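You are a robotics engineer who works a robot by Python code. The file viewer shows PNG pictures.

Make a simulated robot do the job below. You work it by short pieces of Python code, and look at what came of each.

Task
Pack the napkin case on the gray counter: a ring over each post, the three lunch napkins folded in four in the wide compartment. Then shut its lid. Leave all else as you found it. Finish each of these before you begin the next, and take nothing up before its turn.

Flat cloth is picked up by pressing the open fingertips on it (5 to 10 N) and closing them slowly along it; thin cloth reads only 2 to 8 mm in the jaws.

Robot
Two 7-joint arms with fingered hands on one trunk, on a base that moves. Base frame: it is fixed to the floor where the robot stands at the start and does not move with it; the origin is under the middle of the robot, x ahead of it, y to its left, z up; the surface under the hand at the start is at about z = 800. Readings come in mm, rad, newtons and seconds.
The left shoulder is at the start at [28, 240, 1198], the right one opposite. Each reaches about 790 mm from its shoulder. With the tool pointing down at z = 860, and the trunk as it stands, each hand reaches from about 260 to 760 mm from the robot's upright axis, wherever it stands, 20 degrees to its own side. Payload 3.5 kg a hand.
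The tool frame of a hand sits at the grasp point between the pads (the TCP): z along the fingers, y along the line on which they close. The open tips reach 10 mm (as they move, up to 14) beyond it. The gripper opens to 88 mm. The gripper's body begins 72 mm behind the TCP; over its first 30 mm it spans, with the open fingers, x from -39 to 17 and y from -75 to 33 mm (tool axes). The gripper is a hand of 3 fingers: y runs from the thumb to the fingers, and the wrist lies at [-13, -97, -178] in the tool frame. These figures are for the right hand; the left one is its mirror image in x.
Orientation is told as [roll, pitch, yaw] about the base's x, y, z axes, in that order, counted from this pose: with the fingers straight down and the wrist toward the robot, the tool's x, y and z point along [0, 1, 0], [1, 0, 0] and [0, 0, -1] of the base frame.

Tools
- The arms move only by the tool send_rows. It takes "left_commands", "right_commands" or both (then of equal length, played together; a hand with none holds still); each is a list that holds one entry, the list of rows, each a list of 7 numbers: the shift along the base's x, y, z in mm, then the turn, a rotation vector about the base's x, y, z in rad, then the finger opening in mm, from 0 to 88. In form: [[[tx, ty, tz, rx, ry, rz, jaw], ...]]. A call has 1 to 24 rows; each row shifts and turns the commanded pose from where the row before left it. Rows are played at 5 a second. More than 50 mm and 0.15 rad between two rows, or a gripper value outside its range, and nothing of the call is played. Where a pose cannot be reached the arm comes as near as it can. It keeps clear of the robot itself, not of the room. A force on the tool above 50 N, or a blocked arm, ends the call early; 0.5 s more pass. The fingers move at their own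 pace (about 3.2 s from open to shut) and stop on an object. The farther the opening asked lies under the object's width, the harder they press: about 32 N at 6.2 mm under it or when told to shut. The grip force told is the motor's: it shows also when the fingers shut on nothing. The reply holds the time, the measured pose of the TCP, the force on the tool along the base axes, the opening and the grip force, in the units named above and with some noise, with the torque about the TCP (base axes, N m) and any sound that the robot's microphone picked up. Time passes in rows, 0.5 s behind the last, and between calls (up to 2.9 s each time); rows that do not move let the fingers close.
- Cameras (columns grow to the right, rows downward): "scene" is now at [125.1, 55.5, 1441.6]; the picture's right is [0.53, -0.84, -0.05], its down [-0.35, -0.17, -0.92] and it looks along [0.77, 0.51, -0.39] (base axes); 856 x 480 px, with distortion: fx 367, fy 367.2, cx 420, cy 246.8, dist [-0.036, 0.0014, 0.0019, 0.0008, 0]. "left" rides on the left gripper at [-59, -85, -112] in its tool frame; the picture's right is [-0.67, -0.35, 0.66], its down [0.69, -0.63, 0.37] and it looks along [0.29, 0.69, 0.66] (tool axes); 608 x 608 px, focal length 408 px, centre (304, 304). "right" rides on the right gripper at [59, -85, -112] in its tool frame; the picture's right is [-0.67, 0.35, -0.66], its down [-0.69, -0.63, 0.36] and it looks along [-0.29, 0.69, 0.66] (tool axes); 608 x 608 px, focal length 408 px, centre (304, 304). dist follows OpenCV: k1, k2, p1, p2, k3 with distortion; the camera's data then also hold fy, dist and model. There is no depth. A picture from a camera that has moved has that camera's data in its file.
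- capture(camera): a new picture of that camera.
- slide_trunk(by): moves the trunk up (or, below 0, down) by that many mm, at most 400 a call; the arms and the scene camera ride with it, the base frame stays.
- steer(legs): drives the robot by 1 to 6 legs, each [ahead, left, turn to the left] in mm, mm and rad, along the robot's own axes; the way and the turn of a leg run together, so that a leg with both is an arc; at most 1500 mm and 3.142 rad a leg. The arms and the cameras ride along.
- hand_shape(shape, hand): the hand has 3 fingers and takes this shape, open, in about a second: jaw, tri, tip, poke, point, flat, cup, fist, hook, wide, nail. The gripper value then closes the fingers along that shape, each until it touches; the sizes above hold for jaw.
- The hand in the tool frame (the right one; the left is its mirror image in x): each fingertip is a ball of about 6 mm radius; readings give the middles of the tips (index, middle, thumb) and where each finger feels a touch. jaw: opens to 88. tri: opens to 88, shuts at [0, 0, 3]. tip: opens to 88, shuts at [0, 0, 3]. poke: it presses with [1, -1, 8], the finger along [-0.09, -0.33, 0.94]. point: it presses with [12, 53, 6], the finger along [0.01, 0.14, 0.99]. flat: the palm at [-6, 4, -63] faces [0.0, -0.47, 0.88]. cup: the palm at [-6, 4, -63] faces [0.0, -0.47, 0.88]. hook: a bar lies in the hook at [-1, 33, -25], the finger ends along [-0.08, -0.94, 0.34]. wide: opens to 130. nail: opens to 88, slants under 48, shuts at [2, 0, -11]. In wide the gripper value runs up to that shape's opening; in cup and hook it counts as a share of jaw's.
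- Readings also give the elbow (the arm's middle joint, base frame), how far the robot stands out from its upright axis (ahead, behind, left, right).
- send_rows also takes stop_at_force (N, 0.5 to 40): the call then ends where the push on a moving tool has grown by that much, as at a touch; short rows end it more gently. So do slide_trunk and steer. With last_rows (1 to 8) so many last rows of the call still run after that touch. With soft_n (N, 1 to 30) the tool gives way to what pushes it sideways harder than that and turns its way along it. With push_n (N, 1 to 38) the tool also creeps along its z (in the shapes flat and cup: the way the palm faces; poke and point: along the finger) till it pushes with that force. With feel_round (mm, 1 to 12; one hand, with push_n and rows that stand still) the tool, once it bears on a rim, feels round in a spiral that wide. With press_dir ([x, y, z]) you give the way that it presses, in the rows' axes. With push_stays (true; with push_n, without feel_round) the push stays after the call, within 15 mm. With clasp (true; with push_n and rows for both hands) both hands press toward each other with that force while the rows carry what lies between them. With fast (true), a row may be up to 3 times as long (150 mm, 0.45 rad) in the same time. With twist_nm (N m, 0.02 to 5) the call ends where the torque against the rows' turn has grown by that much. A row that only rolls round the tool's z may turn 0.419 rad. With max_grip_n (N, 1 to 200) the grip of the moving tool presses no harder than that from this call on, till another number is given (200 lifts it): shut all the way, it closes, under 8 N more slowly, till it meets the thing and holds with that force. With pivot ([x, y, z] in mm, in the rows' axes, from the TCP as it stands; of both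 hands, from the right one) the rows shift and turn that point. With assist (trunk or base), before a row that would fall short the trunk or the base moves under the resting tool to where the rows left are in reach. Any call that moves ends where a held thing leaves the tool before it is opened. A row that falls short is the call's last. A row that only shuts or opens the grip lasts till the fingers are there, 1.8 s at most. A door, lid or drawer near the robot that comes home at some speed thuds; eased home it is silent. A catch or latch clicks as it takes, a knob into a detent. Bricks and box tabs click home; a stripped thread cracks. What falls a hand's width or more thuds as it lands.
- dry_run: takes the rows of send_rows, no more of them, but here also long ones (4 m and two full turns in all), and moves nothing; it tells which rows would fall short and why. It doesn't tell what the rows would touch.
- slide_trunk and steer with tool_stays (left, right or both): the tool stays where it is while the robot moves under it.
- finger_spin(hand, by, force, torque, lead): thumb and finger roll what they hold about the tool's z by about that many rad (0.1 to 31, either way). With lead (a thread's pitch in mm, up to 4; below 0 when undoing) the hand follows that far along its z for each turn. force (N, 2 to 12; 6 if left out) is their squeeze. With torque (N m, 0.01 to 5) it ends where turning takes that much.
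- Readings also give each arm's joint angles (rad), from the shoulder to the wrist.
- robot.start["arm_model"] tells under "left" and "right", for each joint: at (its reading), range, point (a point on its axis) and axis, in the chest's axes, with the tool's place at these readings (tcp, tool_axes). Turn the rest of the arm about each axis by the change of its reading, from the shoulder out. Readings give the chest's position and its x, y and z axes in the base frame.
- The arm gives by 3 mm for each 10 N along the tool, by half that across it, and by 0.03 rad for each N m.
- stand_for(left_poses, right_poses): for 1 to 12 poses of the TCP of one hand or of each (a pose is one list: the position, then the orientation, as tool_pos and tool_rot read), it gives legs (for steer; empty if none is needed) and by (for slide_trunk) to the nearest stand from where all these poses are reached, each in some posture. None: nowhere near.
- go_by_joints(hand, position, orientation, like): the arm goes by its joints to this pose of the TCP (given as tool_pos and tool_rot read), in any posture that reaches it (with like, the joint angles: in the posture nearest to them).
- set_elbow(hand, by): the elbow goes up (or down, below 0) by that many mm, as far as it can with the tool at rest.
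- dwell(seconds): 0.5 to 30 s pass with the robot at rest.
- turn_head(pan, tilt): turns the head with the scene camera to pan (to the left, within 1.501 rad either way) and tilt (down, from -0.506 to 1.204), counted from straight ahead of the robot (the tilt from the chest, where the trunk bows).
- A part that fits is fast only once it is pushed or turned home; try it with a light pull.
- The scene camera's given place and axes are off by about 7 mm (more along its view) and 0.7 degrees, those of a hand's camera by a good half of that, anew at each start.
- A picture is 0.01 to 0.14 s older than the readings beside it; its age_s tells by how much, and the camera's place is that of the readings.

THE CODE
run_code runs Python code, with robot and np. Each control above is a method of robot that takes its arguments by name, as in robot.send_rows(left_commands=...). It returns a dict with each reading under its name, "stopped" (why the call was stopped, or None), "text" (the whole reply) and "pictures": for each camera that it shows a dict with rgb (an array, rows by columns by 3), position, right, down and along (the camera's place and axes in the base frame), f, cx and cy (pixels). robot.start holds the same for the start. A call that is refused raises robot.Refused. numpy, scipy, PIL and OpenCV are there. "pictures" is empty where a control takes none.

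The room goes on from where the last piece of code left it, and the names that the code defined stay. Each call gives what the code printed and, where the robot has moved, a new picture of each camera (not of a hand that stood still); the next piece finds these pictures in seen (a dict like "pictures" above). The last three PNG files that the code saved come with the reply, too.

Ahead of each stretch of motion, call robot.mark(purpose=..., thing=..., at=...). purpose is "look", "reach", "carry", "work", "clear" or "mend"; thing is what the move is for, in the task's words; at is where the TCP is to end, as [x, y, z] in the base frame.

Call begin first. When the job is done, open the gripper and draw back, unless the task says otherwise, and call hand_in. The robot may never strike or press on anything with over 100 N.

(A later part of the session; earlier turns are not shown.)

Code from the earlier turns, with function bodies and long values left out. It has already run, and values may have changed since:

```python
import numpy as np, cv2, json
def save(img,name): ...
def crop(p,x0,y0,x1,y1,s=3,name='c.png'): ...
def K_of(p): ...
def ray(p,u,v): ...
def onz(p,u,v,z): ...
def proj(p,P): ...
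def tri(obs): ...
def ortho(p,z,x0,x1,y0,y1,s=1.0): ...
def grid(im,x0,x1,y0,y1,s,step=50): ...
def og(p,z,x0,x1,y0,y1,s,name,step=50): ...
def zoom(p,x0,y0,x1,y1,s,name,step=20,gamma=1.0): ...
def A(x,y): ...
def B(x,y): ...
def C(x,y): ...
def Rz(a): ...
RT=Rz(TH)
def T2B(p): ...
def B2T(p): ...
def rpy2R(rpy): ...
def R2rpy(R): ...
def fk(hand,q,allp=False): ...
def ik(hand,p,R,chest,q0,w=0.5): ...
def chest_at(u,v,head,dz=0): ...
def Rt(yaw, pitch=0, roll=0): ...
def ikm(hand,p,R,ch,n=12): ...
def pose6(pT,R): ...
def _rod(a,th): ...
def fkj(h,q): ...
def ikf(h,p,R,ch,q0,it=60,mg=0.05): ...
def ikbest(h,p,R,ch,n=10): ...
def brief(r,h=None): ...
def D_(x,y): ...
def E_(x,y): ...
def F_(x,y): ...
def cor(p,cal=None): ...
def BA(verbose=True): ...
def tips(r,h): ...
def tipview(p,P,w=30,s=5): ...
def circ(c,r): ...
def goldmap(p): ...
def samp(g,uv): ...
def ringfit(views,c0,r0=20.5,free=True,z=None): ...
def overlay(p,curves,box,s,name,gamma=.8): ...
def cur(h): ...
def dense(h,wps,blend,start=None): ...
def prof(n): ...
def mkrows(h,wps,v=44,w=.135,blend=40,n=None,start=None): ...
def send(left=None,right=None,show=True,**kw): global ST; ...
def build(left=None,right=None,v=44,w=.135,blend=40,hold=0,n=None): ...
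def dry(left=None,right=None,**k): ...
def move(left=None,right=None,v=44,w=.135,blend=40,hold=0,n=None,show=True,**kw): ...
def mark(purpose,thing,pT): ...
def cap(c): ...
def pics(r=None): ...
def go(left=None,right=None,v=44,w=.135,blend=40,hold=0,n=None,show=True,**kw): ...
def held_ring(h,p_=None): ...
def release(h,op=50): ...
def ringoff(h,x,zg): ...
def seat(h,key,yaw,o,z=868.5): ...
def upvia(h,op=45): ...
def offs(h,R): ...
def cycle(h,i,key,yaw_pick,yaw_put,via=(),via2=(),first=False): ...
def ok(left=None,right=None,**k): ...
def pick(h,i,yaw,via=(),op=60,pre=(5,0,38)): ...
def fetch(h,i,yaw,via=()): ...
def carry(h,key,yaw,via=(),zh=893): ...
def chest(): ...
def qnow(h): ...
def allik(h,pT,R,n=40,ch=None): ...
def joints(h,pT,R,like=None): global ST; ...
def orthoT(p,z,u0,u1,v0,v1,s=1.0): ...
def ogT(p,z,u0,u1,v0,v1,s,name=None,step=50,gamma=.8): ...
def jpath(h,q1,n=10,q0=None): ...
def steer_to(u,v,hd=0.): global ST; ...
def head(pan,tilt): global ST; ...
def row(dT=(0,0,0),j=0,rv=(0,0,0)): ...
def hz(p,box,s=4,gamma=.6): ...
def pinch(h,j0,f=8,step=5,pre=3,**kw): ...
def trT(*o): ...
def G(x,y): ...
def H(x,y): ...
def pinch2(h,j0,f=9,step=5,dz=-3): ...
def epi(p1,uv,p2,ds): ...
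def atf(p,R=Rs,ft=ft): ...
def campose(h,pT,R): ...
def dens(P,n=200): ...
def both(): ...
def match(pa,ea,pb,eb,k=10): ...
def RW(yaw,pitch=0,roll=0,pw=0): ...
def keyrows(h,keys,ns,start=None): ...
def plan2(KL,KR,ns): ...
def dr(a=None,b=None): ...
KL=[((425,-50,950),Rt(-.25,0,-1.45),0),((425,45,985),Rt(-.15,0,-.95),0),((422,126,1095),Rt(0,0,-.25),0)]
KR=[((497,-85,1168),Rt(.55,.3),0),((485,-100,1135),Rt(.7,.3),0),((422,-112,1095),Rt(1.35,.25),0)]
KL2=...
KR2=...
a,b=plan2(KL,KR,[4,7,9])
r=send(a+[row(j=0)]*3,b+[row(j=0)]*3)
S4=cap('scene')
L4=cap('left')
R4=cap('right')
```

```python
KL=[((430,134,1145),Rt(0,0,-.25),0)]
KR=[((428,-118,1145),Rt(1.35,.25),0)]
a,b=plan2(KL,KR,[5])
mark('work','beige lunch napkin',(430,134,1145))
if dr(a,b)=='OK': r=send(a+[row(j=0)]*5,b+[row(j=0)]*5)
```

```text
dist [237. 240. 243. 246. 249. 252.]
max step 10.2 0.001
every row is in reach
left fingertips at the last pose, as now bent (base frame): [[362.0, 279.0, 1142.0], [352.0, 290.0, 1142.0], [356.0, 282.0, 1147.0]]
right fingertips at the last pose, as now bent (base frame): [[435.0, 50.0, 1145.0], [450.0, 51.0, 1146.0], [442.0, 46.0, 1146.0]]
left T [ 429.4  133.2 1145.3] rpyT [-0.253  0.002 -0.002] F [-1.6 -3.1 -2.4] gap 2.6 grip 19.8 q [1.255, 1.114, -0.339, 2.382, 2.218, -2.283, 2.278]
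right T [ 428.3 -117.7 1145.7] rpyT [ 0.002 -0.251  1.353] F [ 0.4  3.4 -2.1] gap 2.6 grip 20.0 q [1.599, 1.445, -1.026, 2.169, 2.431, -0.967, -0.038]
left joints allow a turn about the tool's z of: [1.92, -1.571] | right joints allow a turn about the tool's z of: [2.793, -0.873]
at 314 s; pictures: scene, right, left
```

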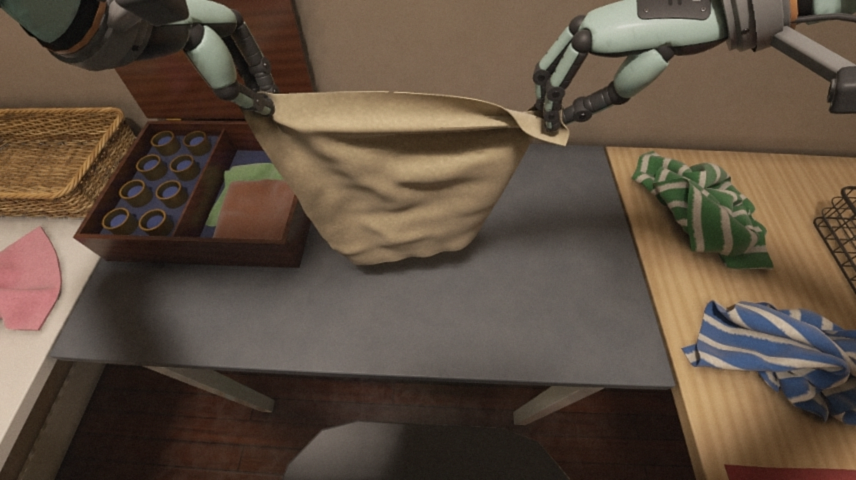

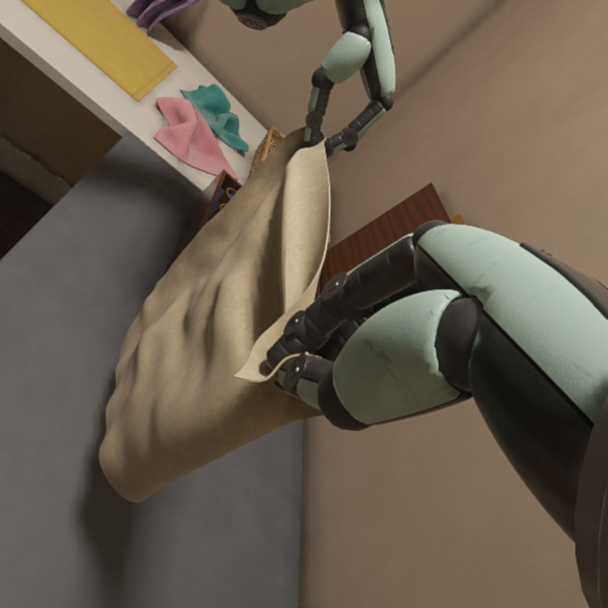

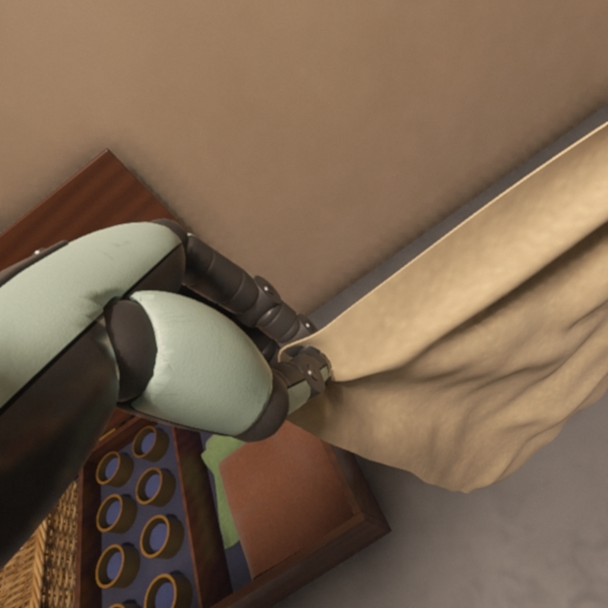

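```python
def ogV(p,u,v0,v1,z0,z1,s,name=None,step=50,gamma=.8):
    vs=v1-(np.arange(int((v1-v0)*s))+.5)/s; zs=z1-(np.arange(int((z1-z0)*s))+.5)/s
    V,Z=np.meshgrid(vs,zs);P=np.c_[np.full(V.size,u),V.ravel(),Z.ravel()]
    q=np.array(proj(cor(p),P@RT.T)).reshape(-1,2).astype(np.float32)
    im=cv2.remap(p['rgb'],q[:,0].reshape(V.shape),q[:,1].reshape(V.shape),cv2.INTER_CUBIC)
    im=np.ascontiguousarray((255*(im/255.)**gamma).astype(np.uint8))
    for v in range(int(np.ceil(v0/step))*step,int(v1),step):
        x=int((v1-v)*s);cv2.line(im,(x,0),(x,im.shape[0]),(200,200,200),1);cv2.putText(im,str(v),(x+2,12),0,.4,(255,255,0),1)
    for z in range(int(np.ceil(z0/step))*step,int(z1),step):
        y=int((z1-z)*s);cv2.line(im,(0,y),(im.shape[1],y),(200,200,200),1);cv2.putText(im,str(z),(2,y-2),0,.4,(255,255,0),1)
    if name: save(im,name)
    return im
S4=cap('scene');L4=cap('left');R4=cap('right')
ogV(S4,432,-180,200,780,1180,2,'a.png')
zoom(S4,290,190,520,300,5,'b.png',20,0.7)
print([B2T(p['position']).round() for p in (S4,L4,R4)])
zoom(L4,280,330,608,530,3,'c.png',20,0.7)
```

```text
[array([ 175.,  -14., 1345.]), array([ 344.,  104., 1269.]), array([ 346., -212., 1234.])]
at 316 s; pictures: a.png, b.png, c.png
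```

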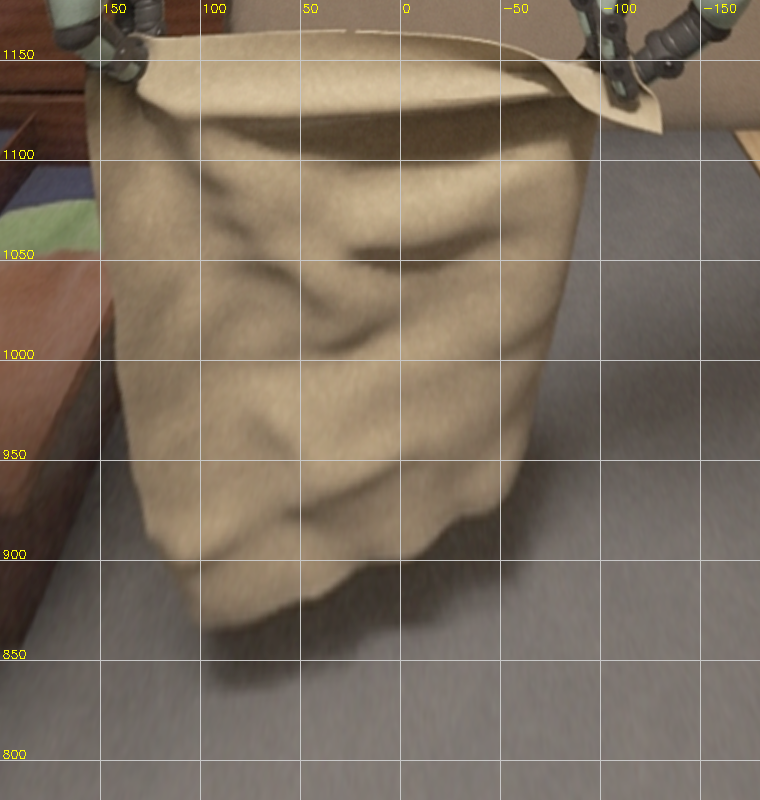

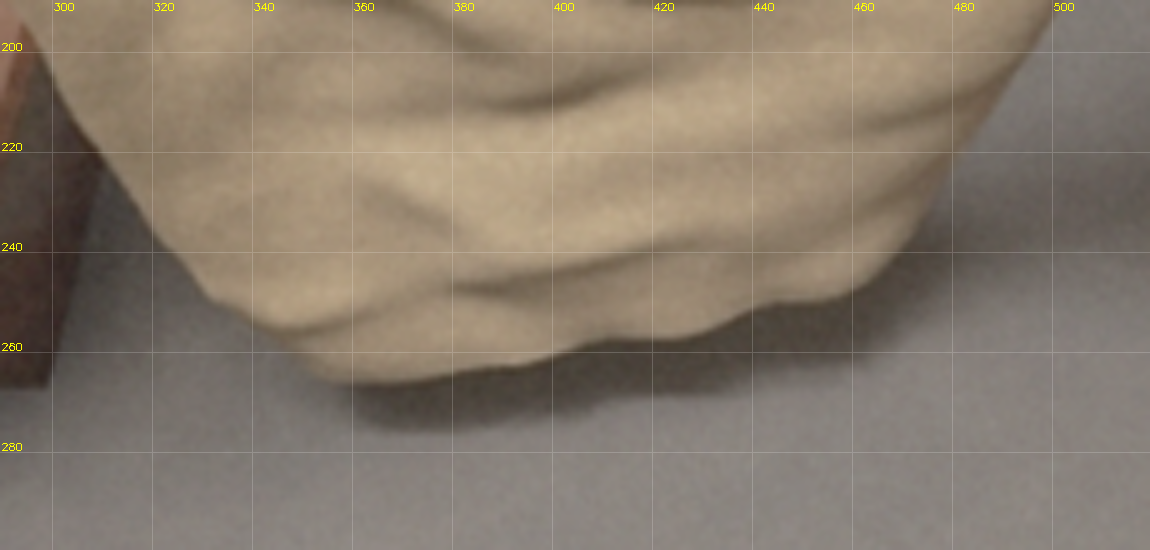

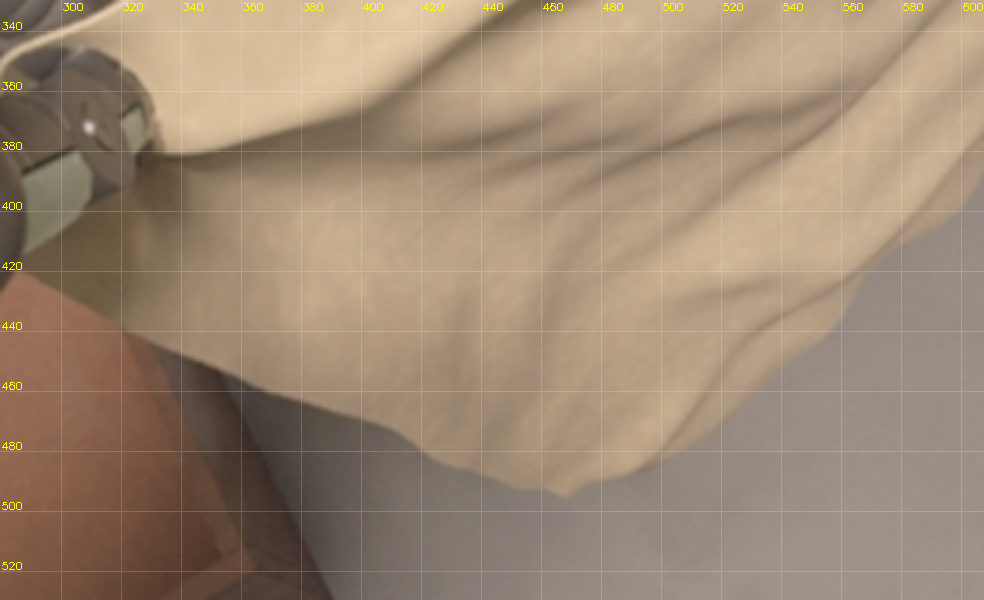

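```python
KL=[((425,131,1120),Rt(0,0,-.25),0)]
for yw in (-.2,0,.1):
    KR=[((425,-114,1120),Rt(yw,.05,.3),0)]
    a,b=plan2(KL,KR,[13]);print(yw,dr(a,b))
```

```text
dist [251. 250. 250. 250. 249. 249. 248. 248. 247. 247. 246. 246. 245. 245.]
max step 2.0 0.119
every row is in reach
left fingertips at the last pose, as now bent (base frame): [[358.0, 275.0, 1117.0], [348.0, 286.0, 1117.0], [352.0, 278.0, 1122.0]]
right fingertips at the last pose, as now bent (base frame): [[443.0, 55.0, 1119.0], [447.0, 41.0, 1115.0], [439.0, 47.0, 1119.0]]
-0.2 OK
dist [251. 250. 250. 250. 249. 249. 248. 248. 247. 247. 246. 246. 245. 245.]
max step 2.0 0.104
every row is in reach
left fingertips at the last pose, as now bent (base frame): [[358.0, 275.0, 1117.0], [348.0, 286.0, 1117.0], [352.0, 278.0, 1122.0]]
right fingertips at the last pose, as now bent (base frame): [[442.0, 56.0, 1119.0], [448.0, 43.0, 1115.0], [440.0, 47.0, 1119.0]]
0 OK
dist [251. 250. 250. 250. 249. 249. 248. 248. 247. 247. 246. 246. 245. 245.]
max step 2.0 0.096
every row is in reach
left fingertips at the last pose, as now bent (base frame): [[358.0, 275.0, 1117.0], [348.0, 286.0, 1117.0], [352.0, 278.0, 1122.0]]
right fingertips at the last pose, as now bent (base frame): [[441.0, 56.0, 1119.0], [448.0, 44.0, 1115.0], [440.0, 47.0, 1119.0]]
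0.1 OK
at 316 s; pictures: scene
```

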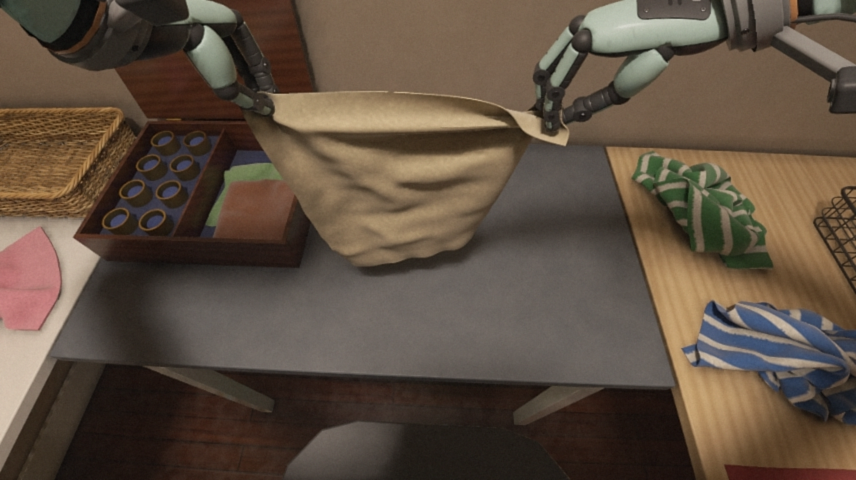

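```python
KL=[((425,131,1130),Rt(0,0,-.25),0)];KR=[((425,-113,1130),Rt(0,.05,.3),0)]
a,_=keyrows('left',KL,[12]);b,_=keyrows('right',KR,[12])
mark('work','beige lunch napkin',(425,-113,1130))
if dr(a,b)=='OK': r=send(a+[row(j=0)]*5,b+[row(j=0)]*5)
S4=cap('scene');ogV(S4,430,-220,200,780,1180,2,'a.png');
```

```text
left T [ 425.5  131.6 1129.6] rpyT [-0.246 -0.005  0.   ] F [-0.5 -0.7  0.7] gap 2.6 grip 20.2 q [1.213, 1.094, -0.34, 2.426, 2.182, -2.297, 2.302]
right T [ 425.  -112.3 1130.2] rpyT [ 0.293 -0.044 -0.005] F [-0.4  2.2 -0.4] gap 2.2 grip 19.9 q [2.077, 1.346, -1.391, 2.457, 1.785, -1.419, 2.208]
left joints allow a turn about the tool's z of: [1.92, -0.698] | right joints allow a turn about the tool's z of: [1.396, -2.269]
at 319 s; pictures: scene, right, left, a.png
```

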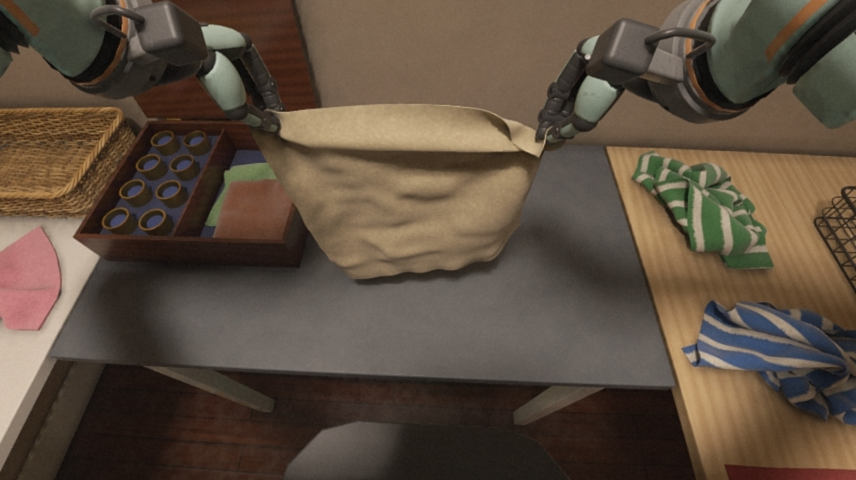

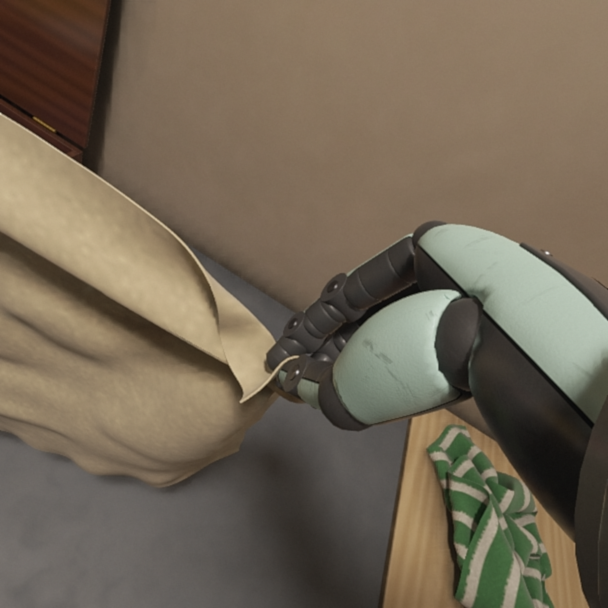

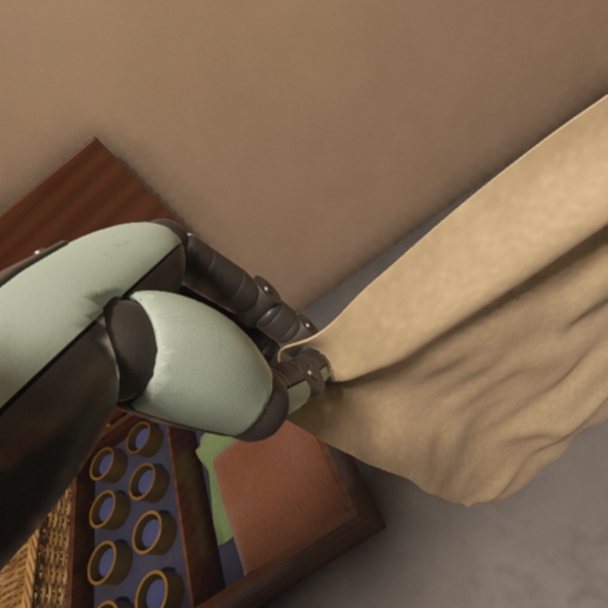

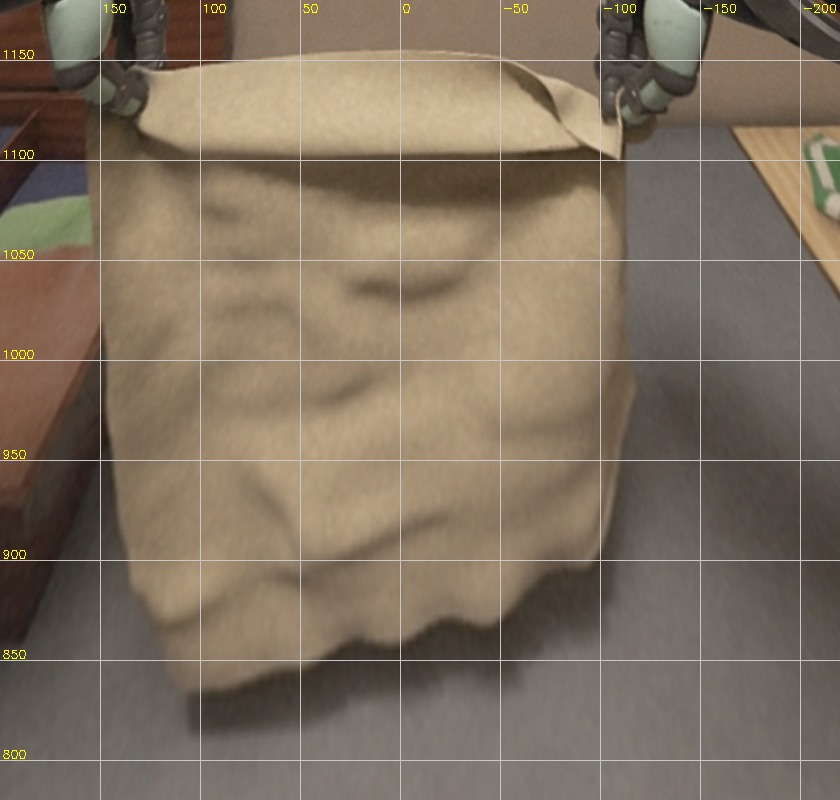

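```python
S4=cap('scene');L4=cap('left');R4=cap('right')
zoom(S4,440,170,560,290,8,'a.png',10,0.7)
zoom(R4,60,370,290,510,5,'b.png',20,0.7)
zoom(S4,300,220,420,300,8,'c.png',10,0.7)
```

```text
at 321 s; pictures: a.png, b.png, c.png
```

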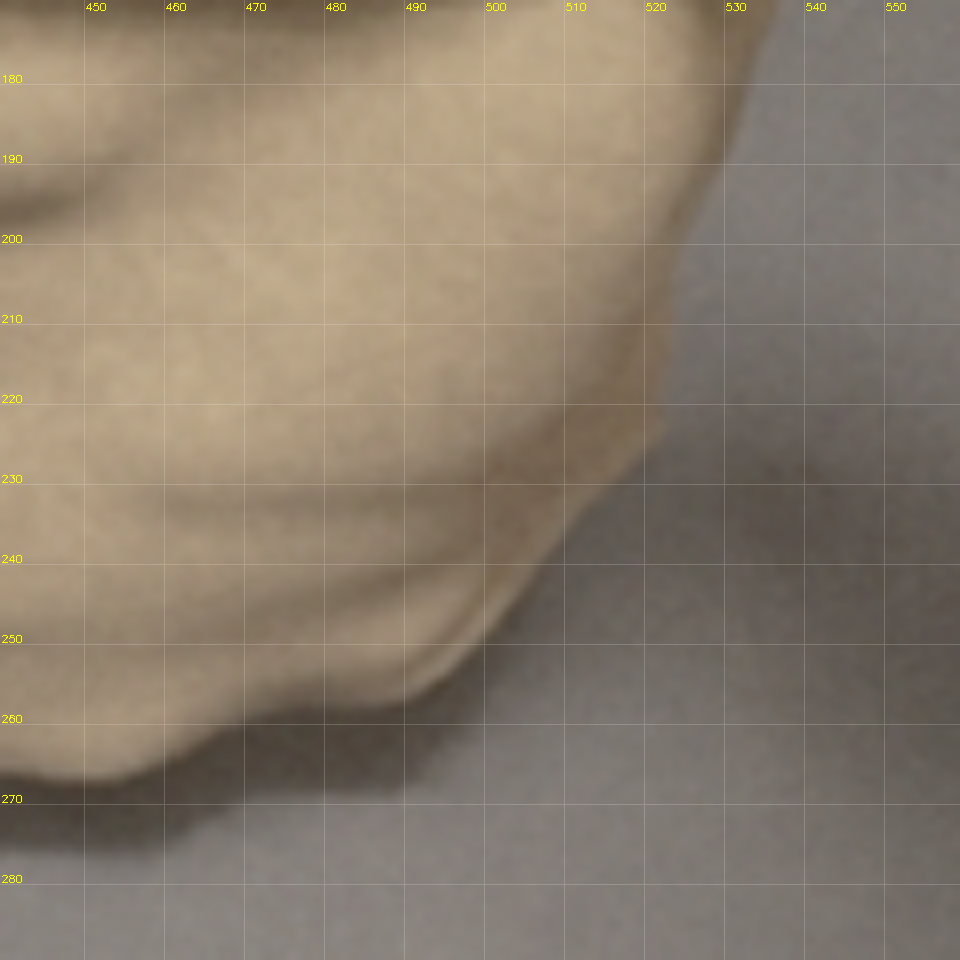

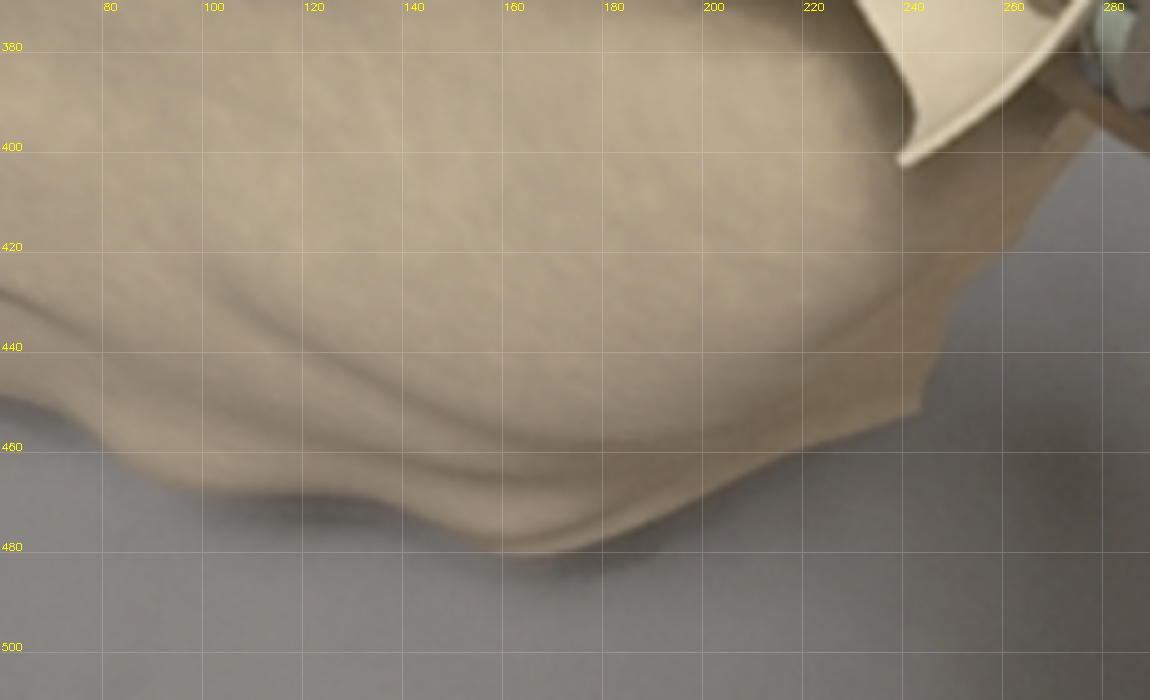

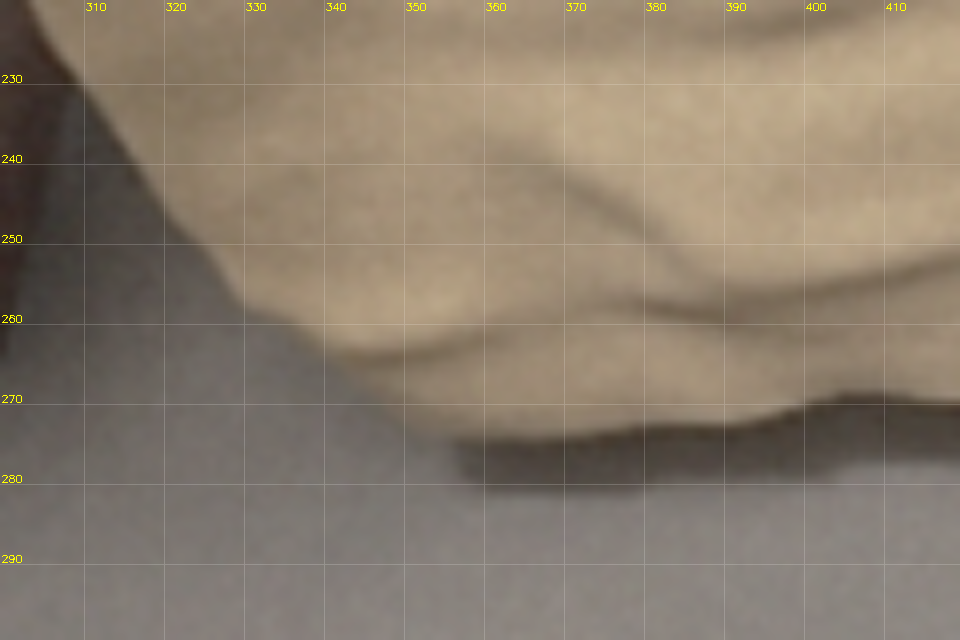

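```python
print(trT((S4,522.5,223),(R4,243.5,451.5)))
print(trT((S4,492,256),(R4,165,480)))
print(trT((S4,455,266),(R4,95,466)))
zoom(L4,400,430,560,530,6,'a.png',20,0.7)
for s_,l_ in [((352,274),(468,503)),((330,258),(440,495)),((330,258),(468,503))]: print(trT((S4,*s_),(L4,*l_)))
```

```text
(array([ 495.7, -146.4,  901.9]), [0.1, 0.2])
(array([ 448.3, -101. ,  883.2]), [0.4, 0.5])
(array([432.9, -47.3, 876.7]), [0.5, 0.9])
(array([441.8, 122.6, 811.3]), [4.5, 8.0])
(array([441.1, 140.5, 869.6]), [0.7, 1.3])
(array([413. , 122.6, 921.6]), [0.5, 1.0])
at 321 s; pictures: a.png
```

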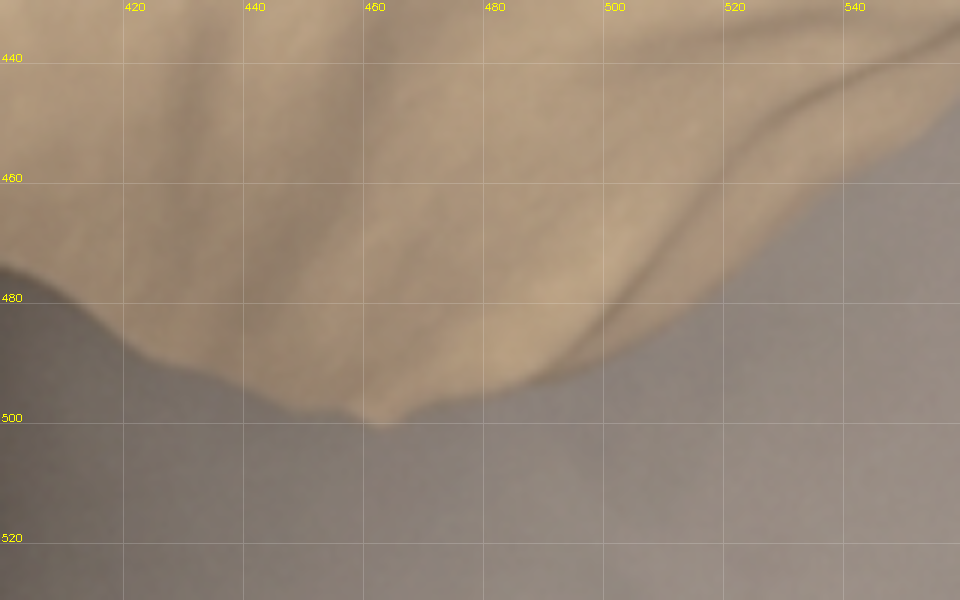

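```python
KL=[((432,131,1070),Rt(0,0,-.25),0),((525,131,972),Rt(0,-.05,-.25),0),((645,131,880),Rt(0,-.1,-.22),0)]
KR=[((432,-113,1060),Rt(0,.03,.3),0),((525,-113,962),Rt(0,-.05,.3),0),((645,-113,872),Rt(.1,-.1,.25),0)]
a,b=plan2(KL,KR,[4,7,8])
mark('work','beige lunch napkin',(645,131,880))
if dr(a,b)=='OK': r=send(a+[row(j=0)]*2,b+[row(j=0)]*2)
S5=cap('scene');ogT(S5,802,340,720,-220,220,2,'a.png',50);
```

```text
dist [244. 244. 244. 244. 244. 244. 244. 244. 244. 244. 244. 244. 244. 244.
 244. 244. 244. 244. 244. 244.]
max step 21.7 0.016
every row is in reach
left fingertips at the last pose, as now bent (base frame): [[563.0, 354.0, 876.0], [553.0, 365.0, 876.0], [558.0, 357.0, 881.0]]
right fingertips at the last pose, as now bent (base frame): [[644.0, 135.0, 871.0], [653.0, 123.0, 866.0], [644.0, 127.0, 872.0]]
left T [643.8 131.2 879.3] rpyT [-0.22   0.103 -0.002] F [-2.8 -0.6 -1. ] gap 2.6 grip 20.2 q [0.846, 0.457, -0.344, 1.47, 1.075, -1.672, 1.119]
right T [ 644.2 -112.6  871.8] rpyT [0.253 0.098 0.101] F [-0.1  1.7  1. ] gap 2.2 grip 20.0 q [1.503, 0.801, -1.58, 1.421, 1.414, -0.812, 1.37]
left joints allow a turn about the tool's z of: [1.571, -1.745] | right joints allow a turn about the tool's z of: [1.571, -0.349]
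at 325 s; pictures: scene, right, left, a.png
```

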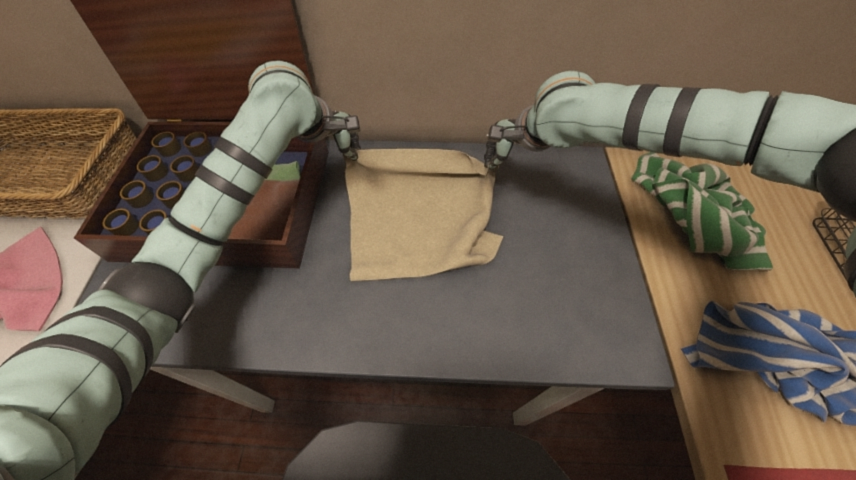

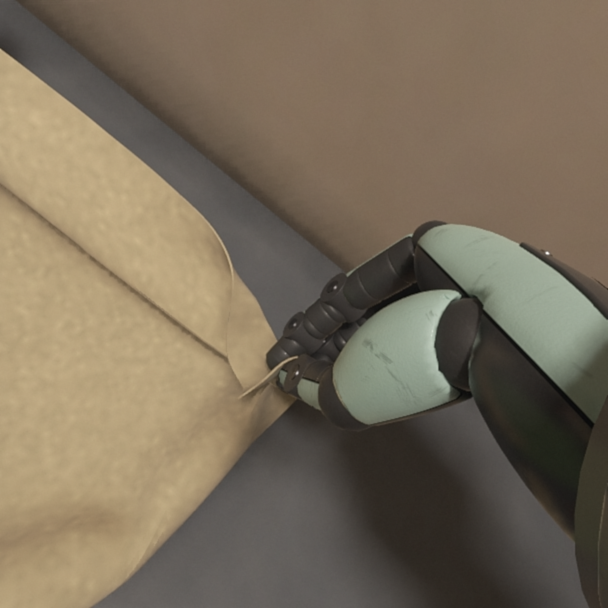

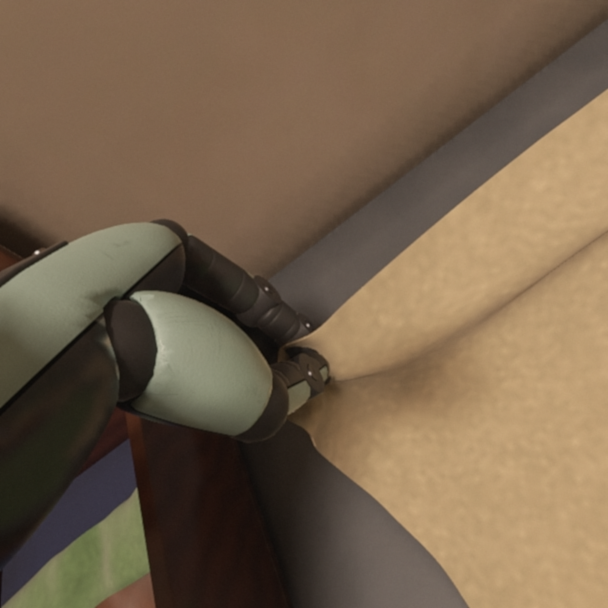

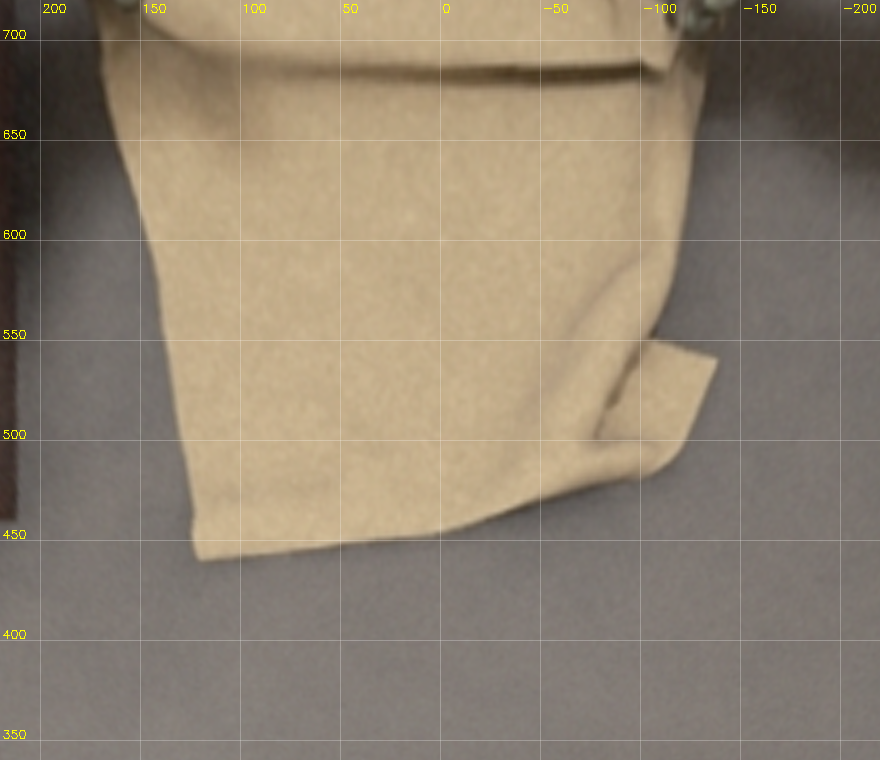

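```python
KL=[((660,140,945),Rt(0,0,-.1),0),((688,148,1008),Rt(0,.15,0),0)]
KR=[((660,-103,940),Rt(0,0,.28),0),((690,-94,1003),Rt(-.1,.15,.3),0)]
a,b=plan2(KL,KR,[5,6])
mark('mend','beige lunch napkin',(688,148,1008))
if dr(a,b)=='OK': r=send(a+[row(j=0)]*3,b+[row(j=0)]*3)
S5=cap('scene');ogT(S5,802,400,720,-220,220,2,'a.png',50);
```

```text
dist [244. 244. 244. 243. 243. 243. 243. 243. 243. 242. 242. 242.]
max step 15.2 0.032
every row is in reach
left fingertips at the last pose, as now bent (base frame): [[599.0, 387.0, 1006.0], [588.0, 397.0, 1008.0], [592.0, 388.0, 1011.0]]
right fingertips at the last pose, as now bent (base frame): [[682.0, 169.0, 1003.0], [689.0, 155.0, 998.0], [681.0, 161.0, 1004.0]]
left T [ 688.8  148.  1008.1] rpyT [ 0.005 -0.15   0.   ] F [-1.8 -2.9 -2.6] gap 2.6 grip 20.2 q [1.065, 0.515, -0.365, 1.529, 0.977, -1.82, 1.152]
right T [ 691.1  -94.  1002.3] rpyT [ 0.299 -0.145 -0.101] F [-1.2  2.7 -0.6] gap 2.2 grip 20.4 q [1.691, 0.838, -1.522, 1.508, 1.225, -0.997, 1.808]
left joints allow a turn about the tool's z of: [1.745, -1.745] | right joints allow a turn about the tool's z of: [1.571, -0.524]
at 328 s; pictures: scene, right, left, a.png
```

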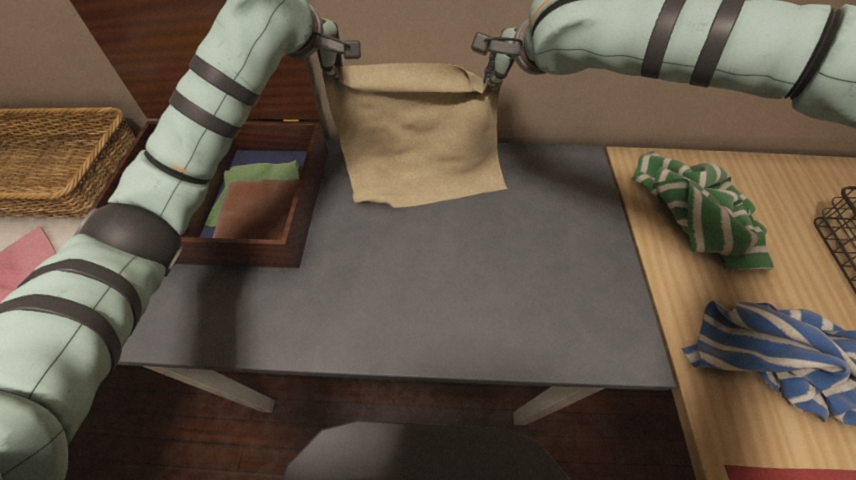

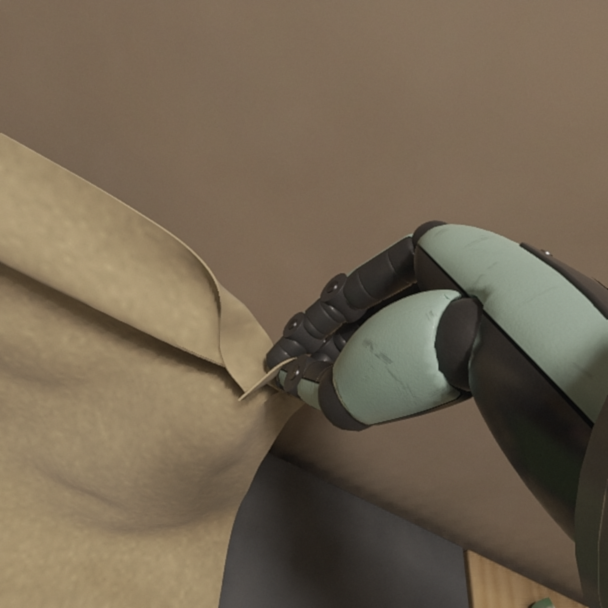

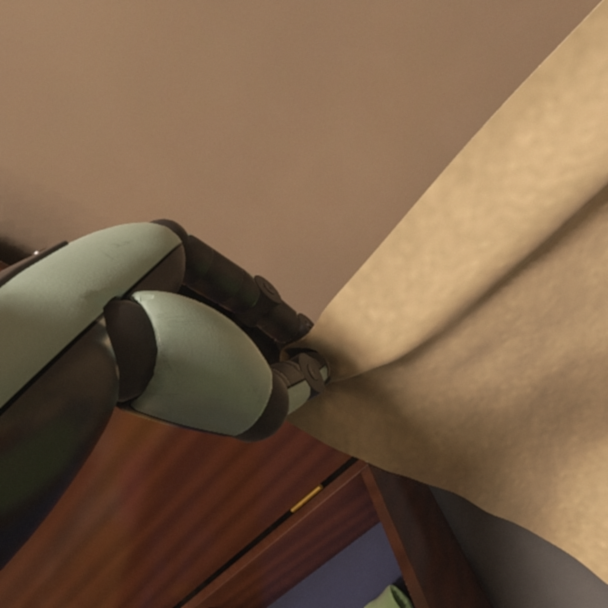

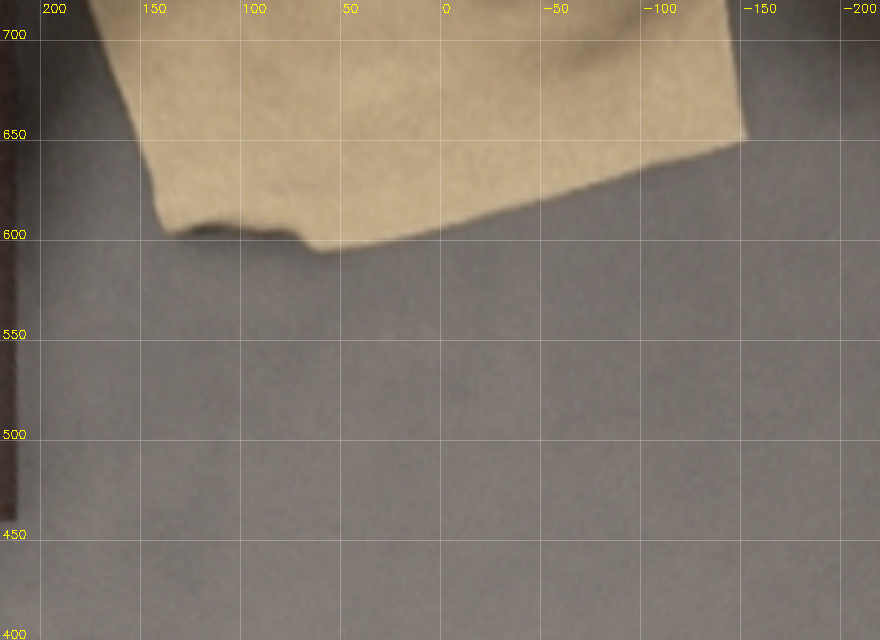

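```python
KL=[((672,136,1088),Rt(0,.15,-.1),0),((640,128,1085),Rt(0,.15,-.2),0),((590,125,1035),Rt(0,.2,-.22),0),((500,125,950),Rt(0,.25,-.22),0),((425,125,890),Rt(0,.3,-.22),0)]
KR=[((680,-106,1066),Rt(-.1,.15,.3),0),((655,-113,1058),Rt(-.1,.15,.3),0),((610,-116,1015),Rt(-.1,.2,.3),0),((522,-117,940),Rt(-.1,.25,.3),0),((447,-117,885),Rt(-.1,.3,.3),0)]
a,b=plan2(KL,KR,[6,4,4,6,6])
print(dr(a,b))
KL3=KL+[((530,125,905),Rt(0,-.1,-.22),0),((620,125,824),Rt(0,-.5,-.2),0)]
KR3=KR+[((520,-117,905),Rt(0,-.1,.3),0),((600,-117,822),Rt(0,-.4,.25),0)]
a3,_=keyrows('left',KL3,[3,2,2,3,3,5,5]);b3,_=keyrows('right',KR3,[3,2,2,3,3,5,5]);print(dr(a3,b3))
```

```text
dist [242. 242. 243. 243. 243. 243. 243. 243. 243. 243. 243. 243. 243. 243.
 243. 243. 243. 243. 243. 243. 243. 243. 243. 243. 243. 243. 243.]
max step 21.7 0.025
OK
OK
at 328 s; pictures: scene
```

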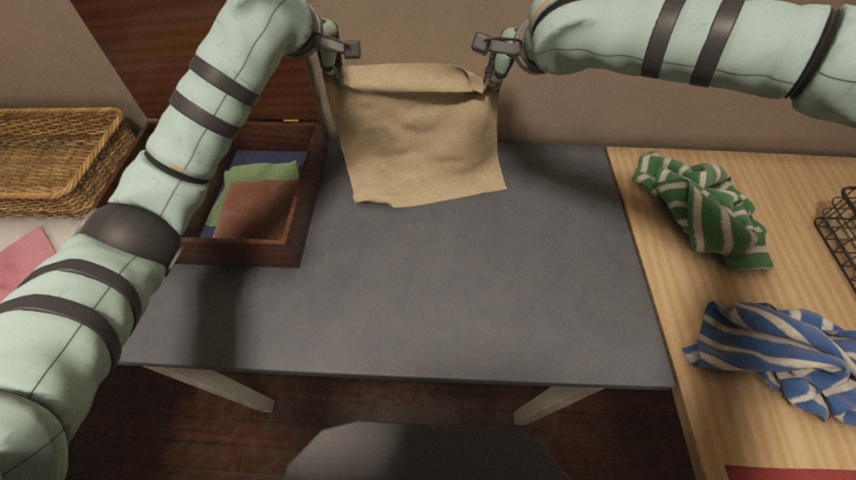

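```python
KL=[((675,136,1102),Rt(0,.15,-.1),0),((648,128,1098),Rt(0,.15,-.2),0),((592,125,1040),Rt(0,.2,-.22),0),((500,125,952),Rt(0,.25,-.22),0),((425,125,890),Rt(0,.3,-.22),0)]
KR=[((682,-105,1080),Rt(-.1,.15,.3),0),((660,-113,1072),Rt(-.1,.15,.3),0),((610,-116,1020),Rt(-.1,.2,.3),0),((522,-117,942),Rt(-.1,.25,.3),0),((447,-117,885),Rt(-.1,.3,.3),0)]
a,b=plan2(KL,KR,[6,4,4,5,5])
mark('mend','beige lunch napkin',(425,125,890))
if dr(a,b)=='OK': r=send(a,b)
S5=cap('scene');ogT(S5,802,400,740,-220,220,2,'a.png',50);
```

```text
dist [242. 242. 242. 242. 242. 242. 242. 242. 242. 242. 243. 243. 243. 242.
 242. 243. 243. 243. 243. 243. 243. 243. 243. 243. 243.]
max step 27.0 0.025
every row is in reach
left fingertips at the last pose, as now bent (base frame): [[361.0, 269.0, 890.0], [351.0, 280.0, 888.0], [354.0, 271.0, 893.0]]
right fingertips at the last pose, as now bent (base frame): [[461.0, 59.0, 886.0], [471.0, 46.0, 882.0], [461.0, 51.0, 886.0]]
left T [424.5 124.7 890. ] rpyT [-0.216 -0.3   -0.003] F [-2.  -1.7  0.5] gap 2.2 grip 20.1 q [0.031, 0.353, -0.363, 2.508, 0.476, -1.606, 1.087]
right T [ 446.3 -118.1  885.9] rpyT [ 0.297 -0.305 -0.094] F [1.8 2.2 0.1] gap 2.2 grip 20.3 q [1.192, 0.979, -1.599, 2.433, 0.546, -1.775, 2.658]
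left joints allow a turn about the tool's z of: [5.411, -0.524] | right joints allow a turn about the tool's z of: [1.047, -5.585]
at 333 s; pictures: scene, right, left, a.png
```

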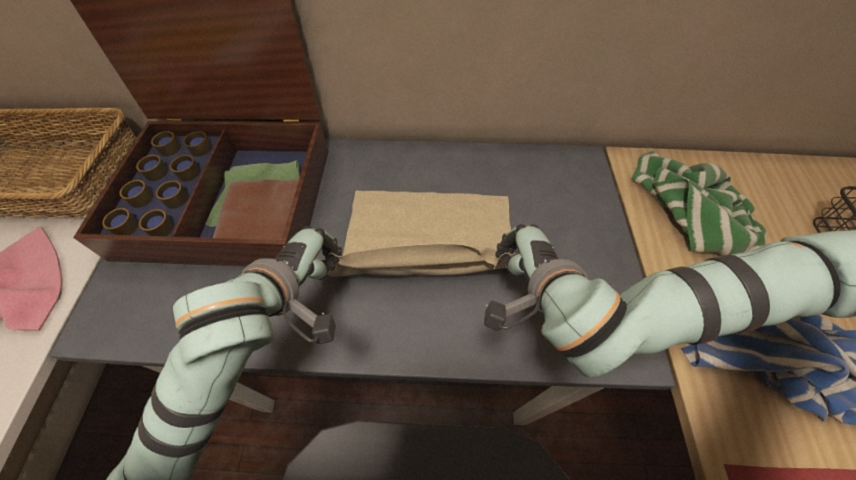

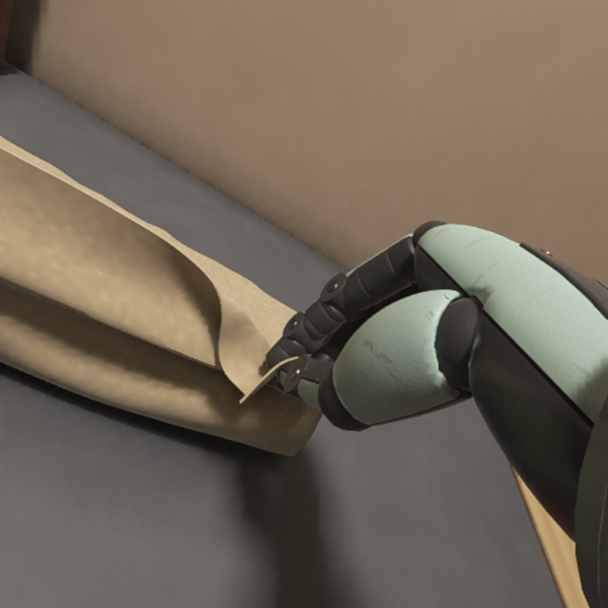

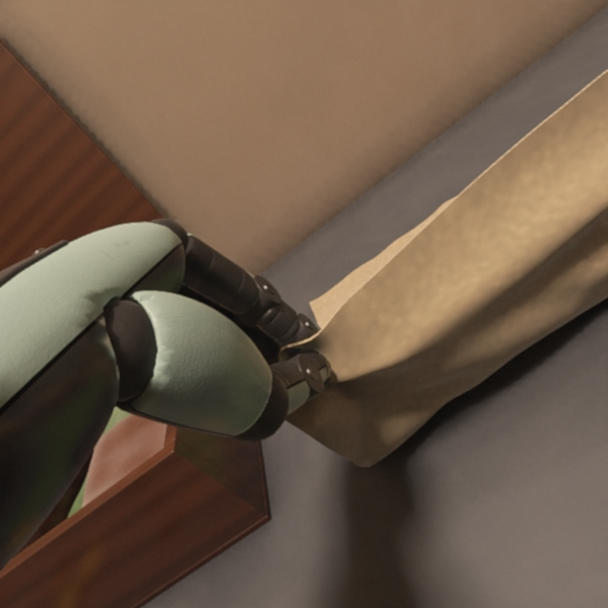

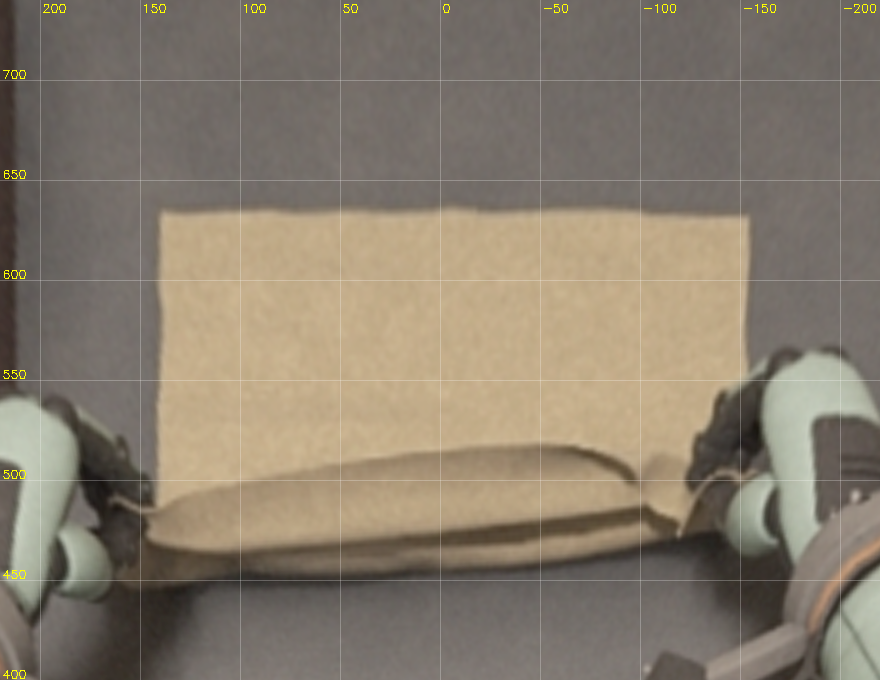

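```python
KL=[((490,121,912),Rt(0,0,-.22),0),((565,119,883),Rt(0,-.3,-.2),0),((612,118,828),Rt(0,-.5,-.15),0)]
KR=[((495,-122,896),Rt(-.05,0,.3),0),((555,-124,872),Rt(0,-.3,.27),0),((594,-126,826),Rt(0,-.5,.2),0)]
a,b=plan2(KL,KR,[4,5,6])
mark('work','beige lunch napkin',(612,118,828))
if dr(a,b)=='OK': r=send(a+[row(j=0)]*2,b+[row(j=0)]*2)
S5=cap('scene');ogT(S5,812,440,700,-220,220,2.4,'a.png',50);
```

```text
dist [244. 244. 244. 244. 244. 243. 243. 243. 243. 243. 244. 244. 244. 244.
 244. 245.]
max step 19.3 0.077
every row is in reach
left fingertips at the last pose, as now bent (base frame): [[536.0, 330.0, 821.0], [526.0, 340.0, 824.0], [532.0, 334.0, 828.0]]
right fingertips at the last pose, as now bent (base frame): [[601.0, 105.0, 823.0], [608.0, 91.0, 817.0], [602.0, 97.0, 826.0]]
left T [612.4 118.5 827.7] rpyT [-0.148  0.501  0.009] F [-1.  -2.6 -1.1] gap 2.2 grip 20.1 q [0.935, 0.223, -0.162, 1.133, 1.134, -2.068, 1.133]
right T [ 595.1 -125.2  825.2] rpyT [ 0.196  0.501 -0.007] F [0.4 3.8 1.8] gap 2.2 grip 20.7 q [1.464, 0.705, -1.574, 1.246, 1.892, -1.134, 1.269]
left joints allow a turn about the tool's z of: [1.047, -1.047] | right joints allow a turn about the tool's z of: [1.222, -1.222]
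at 337 s; pictures: scene, right, left, a.png
```

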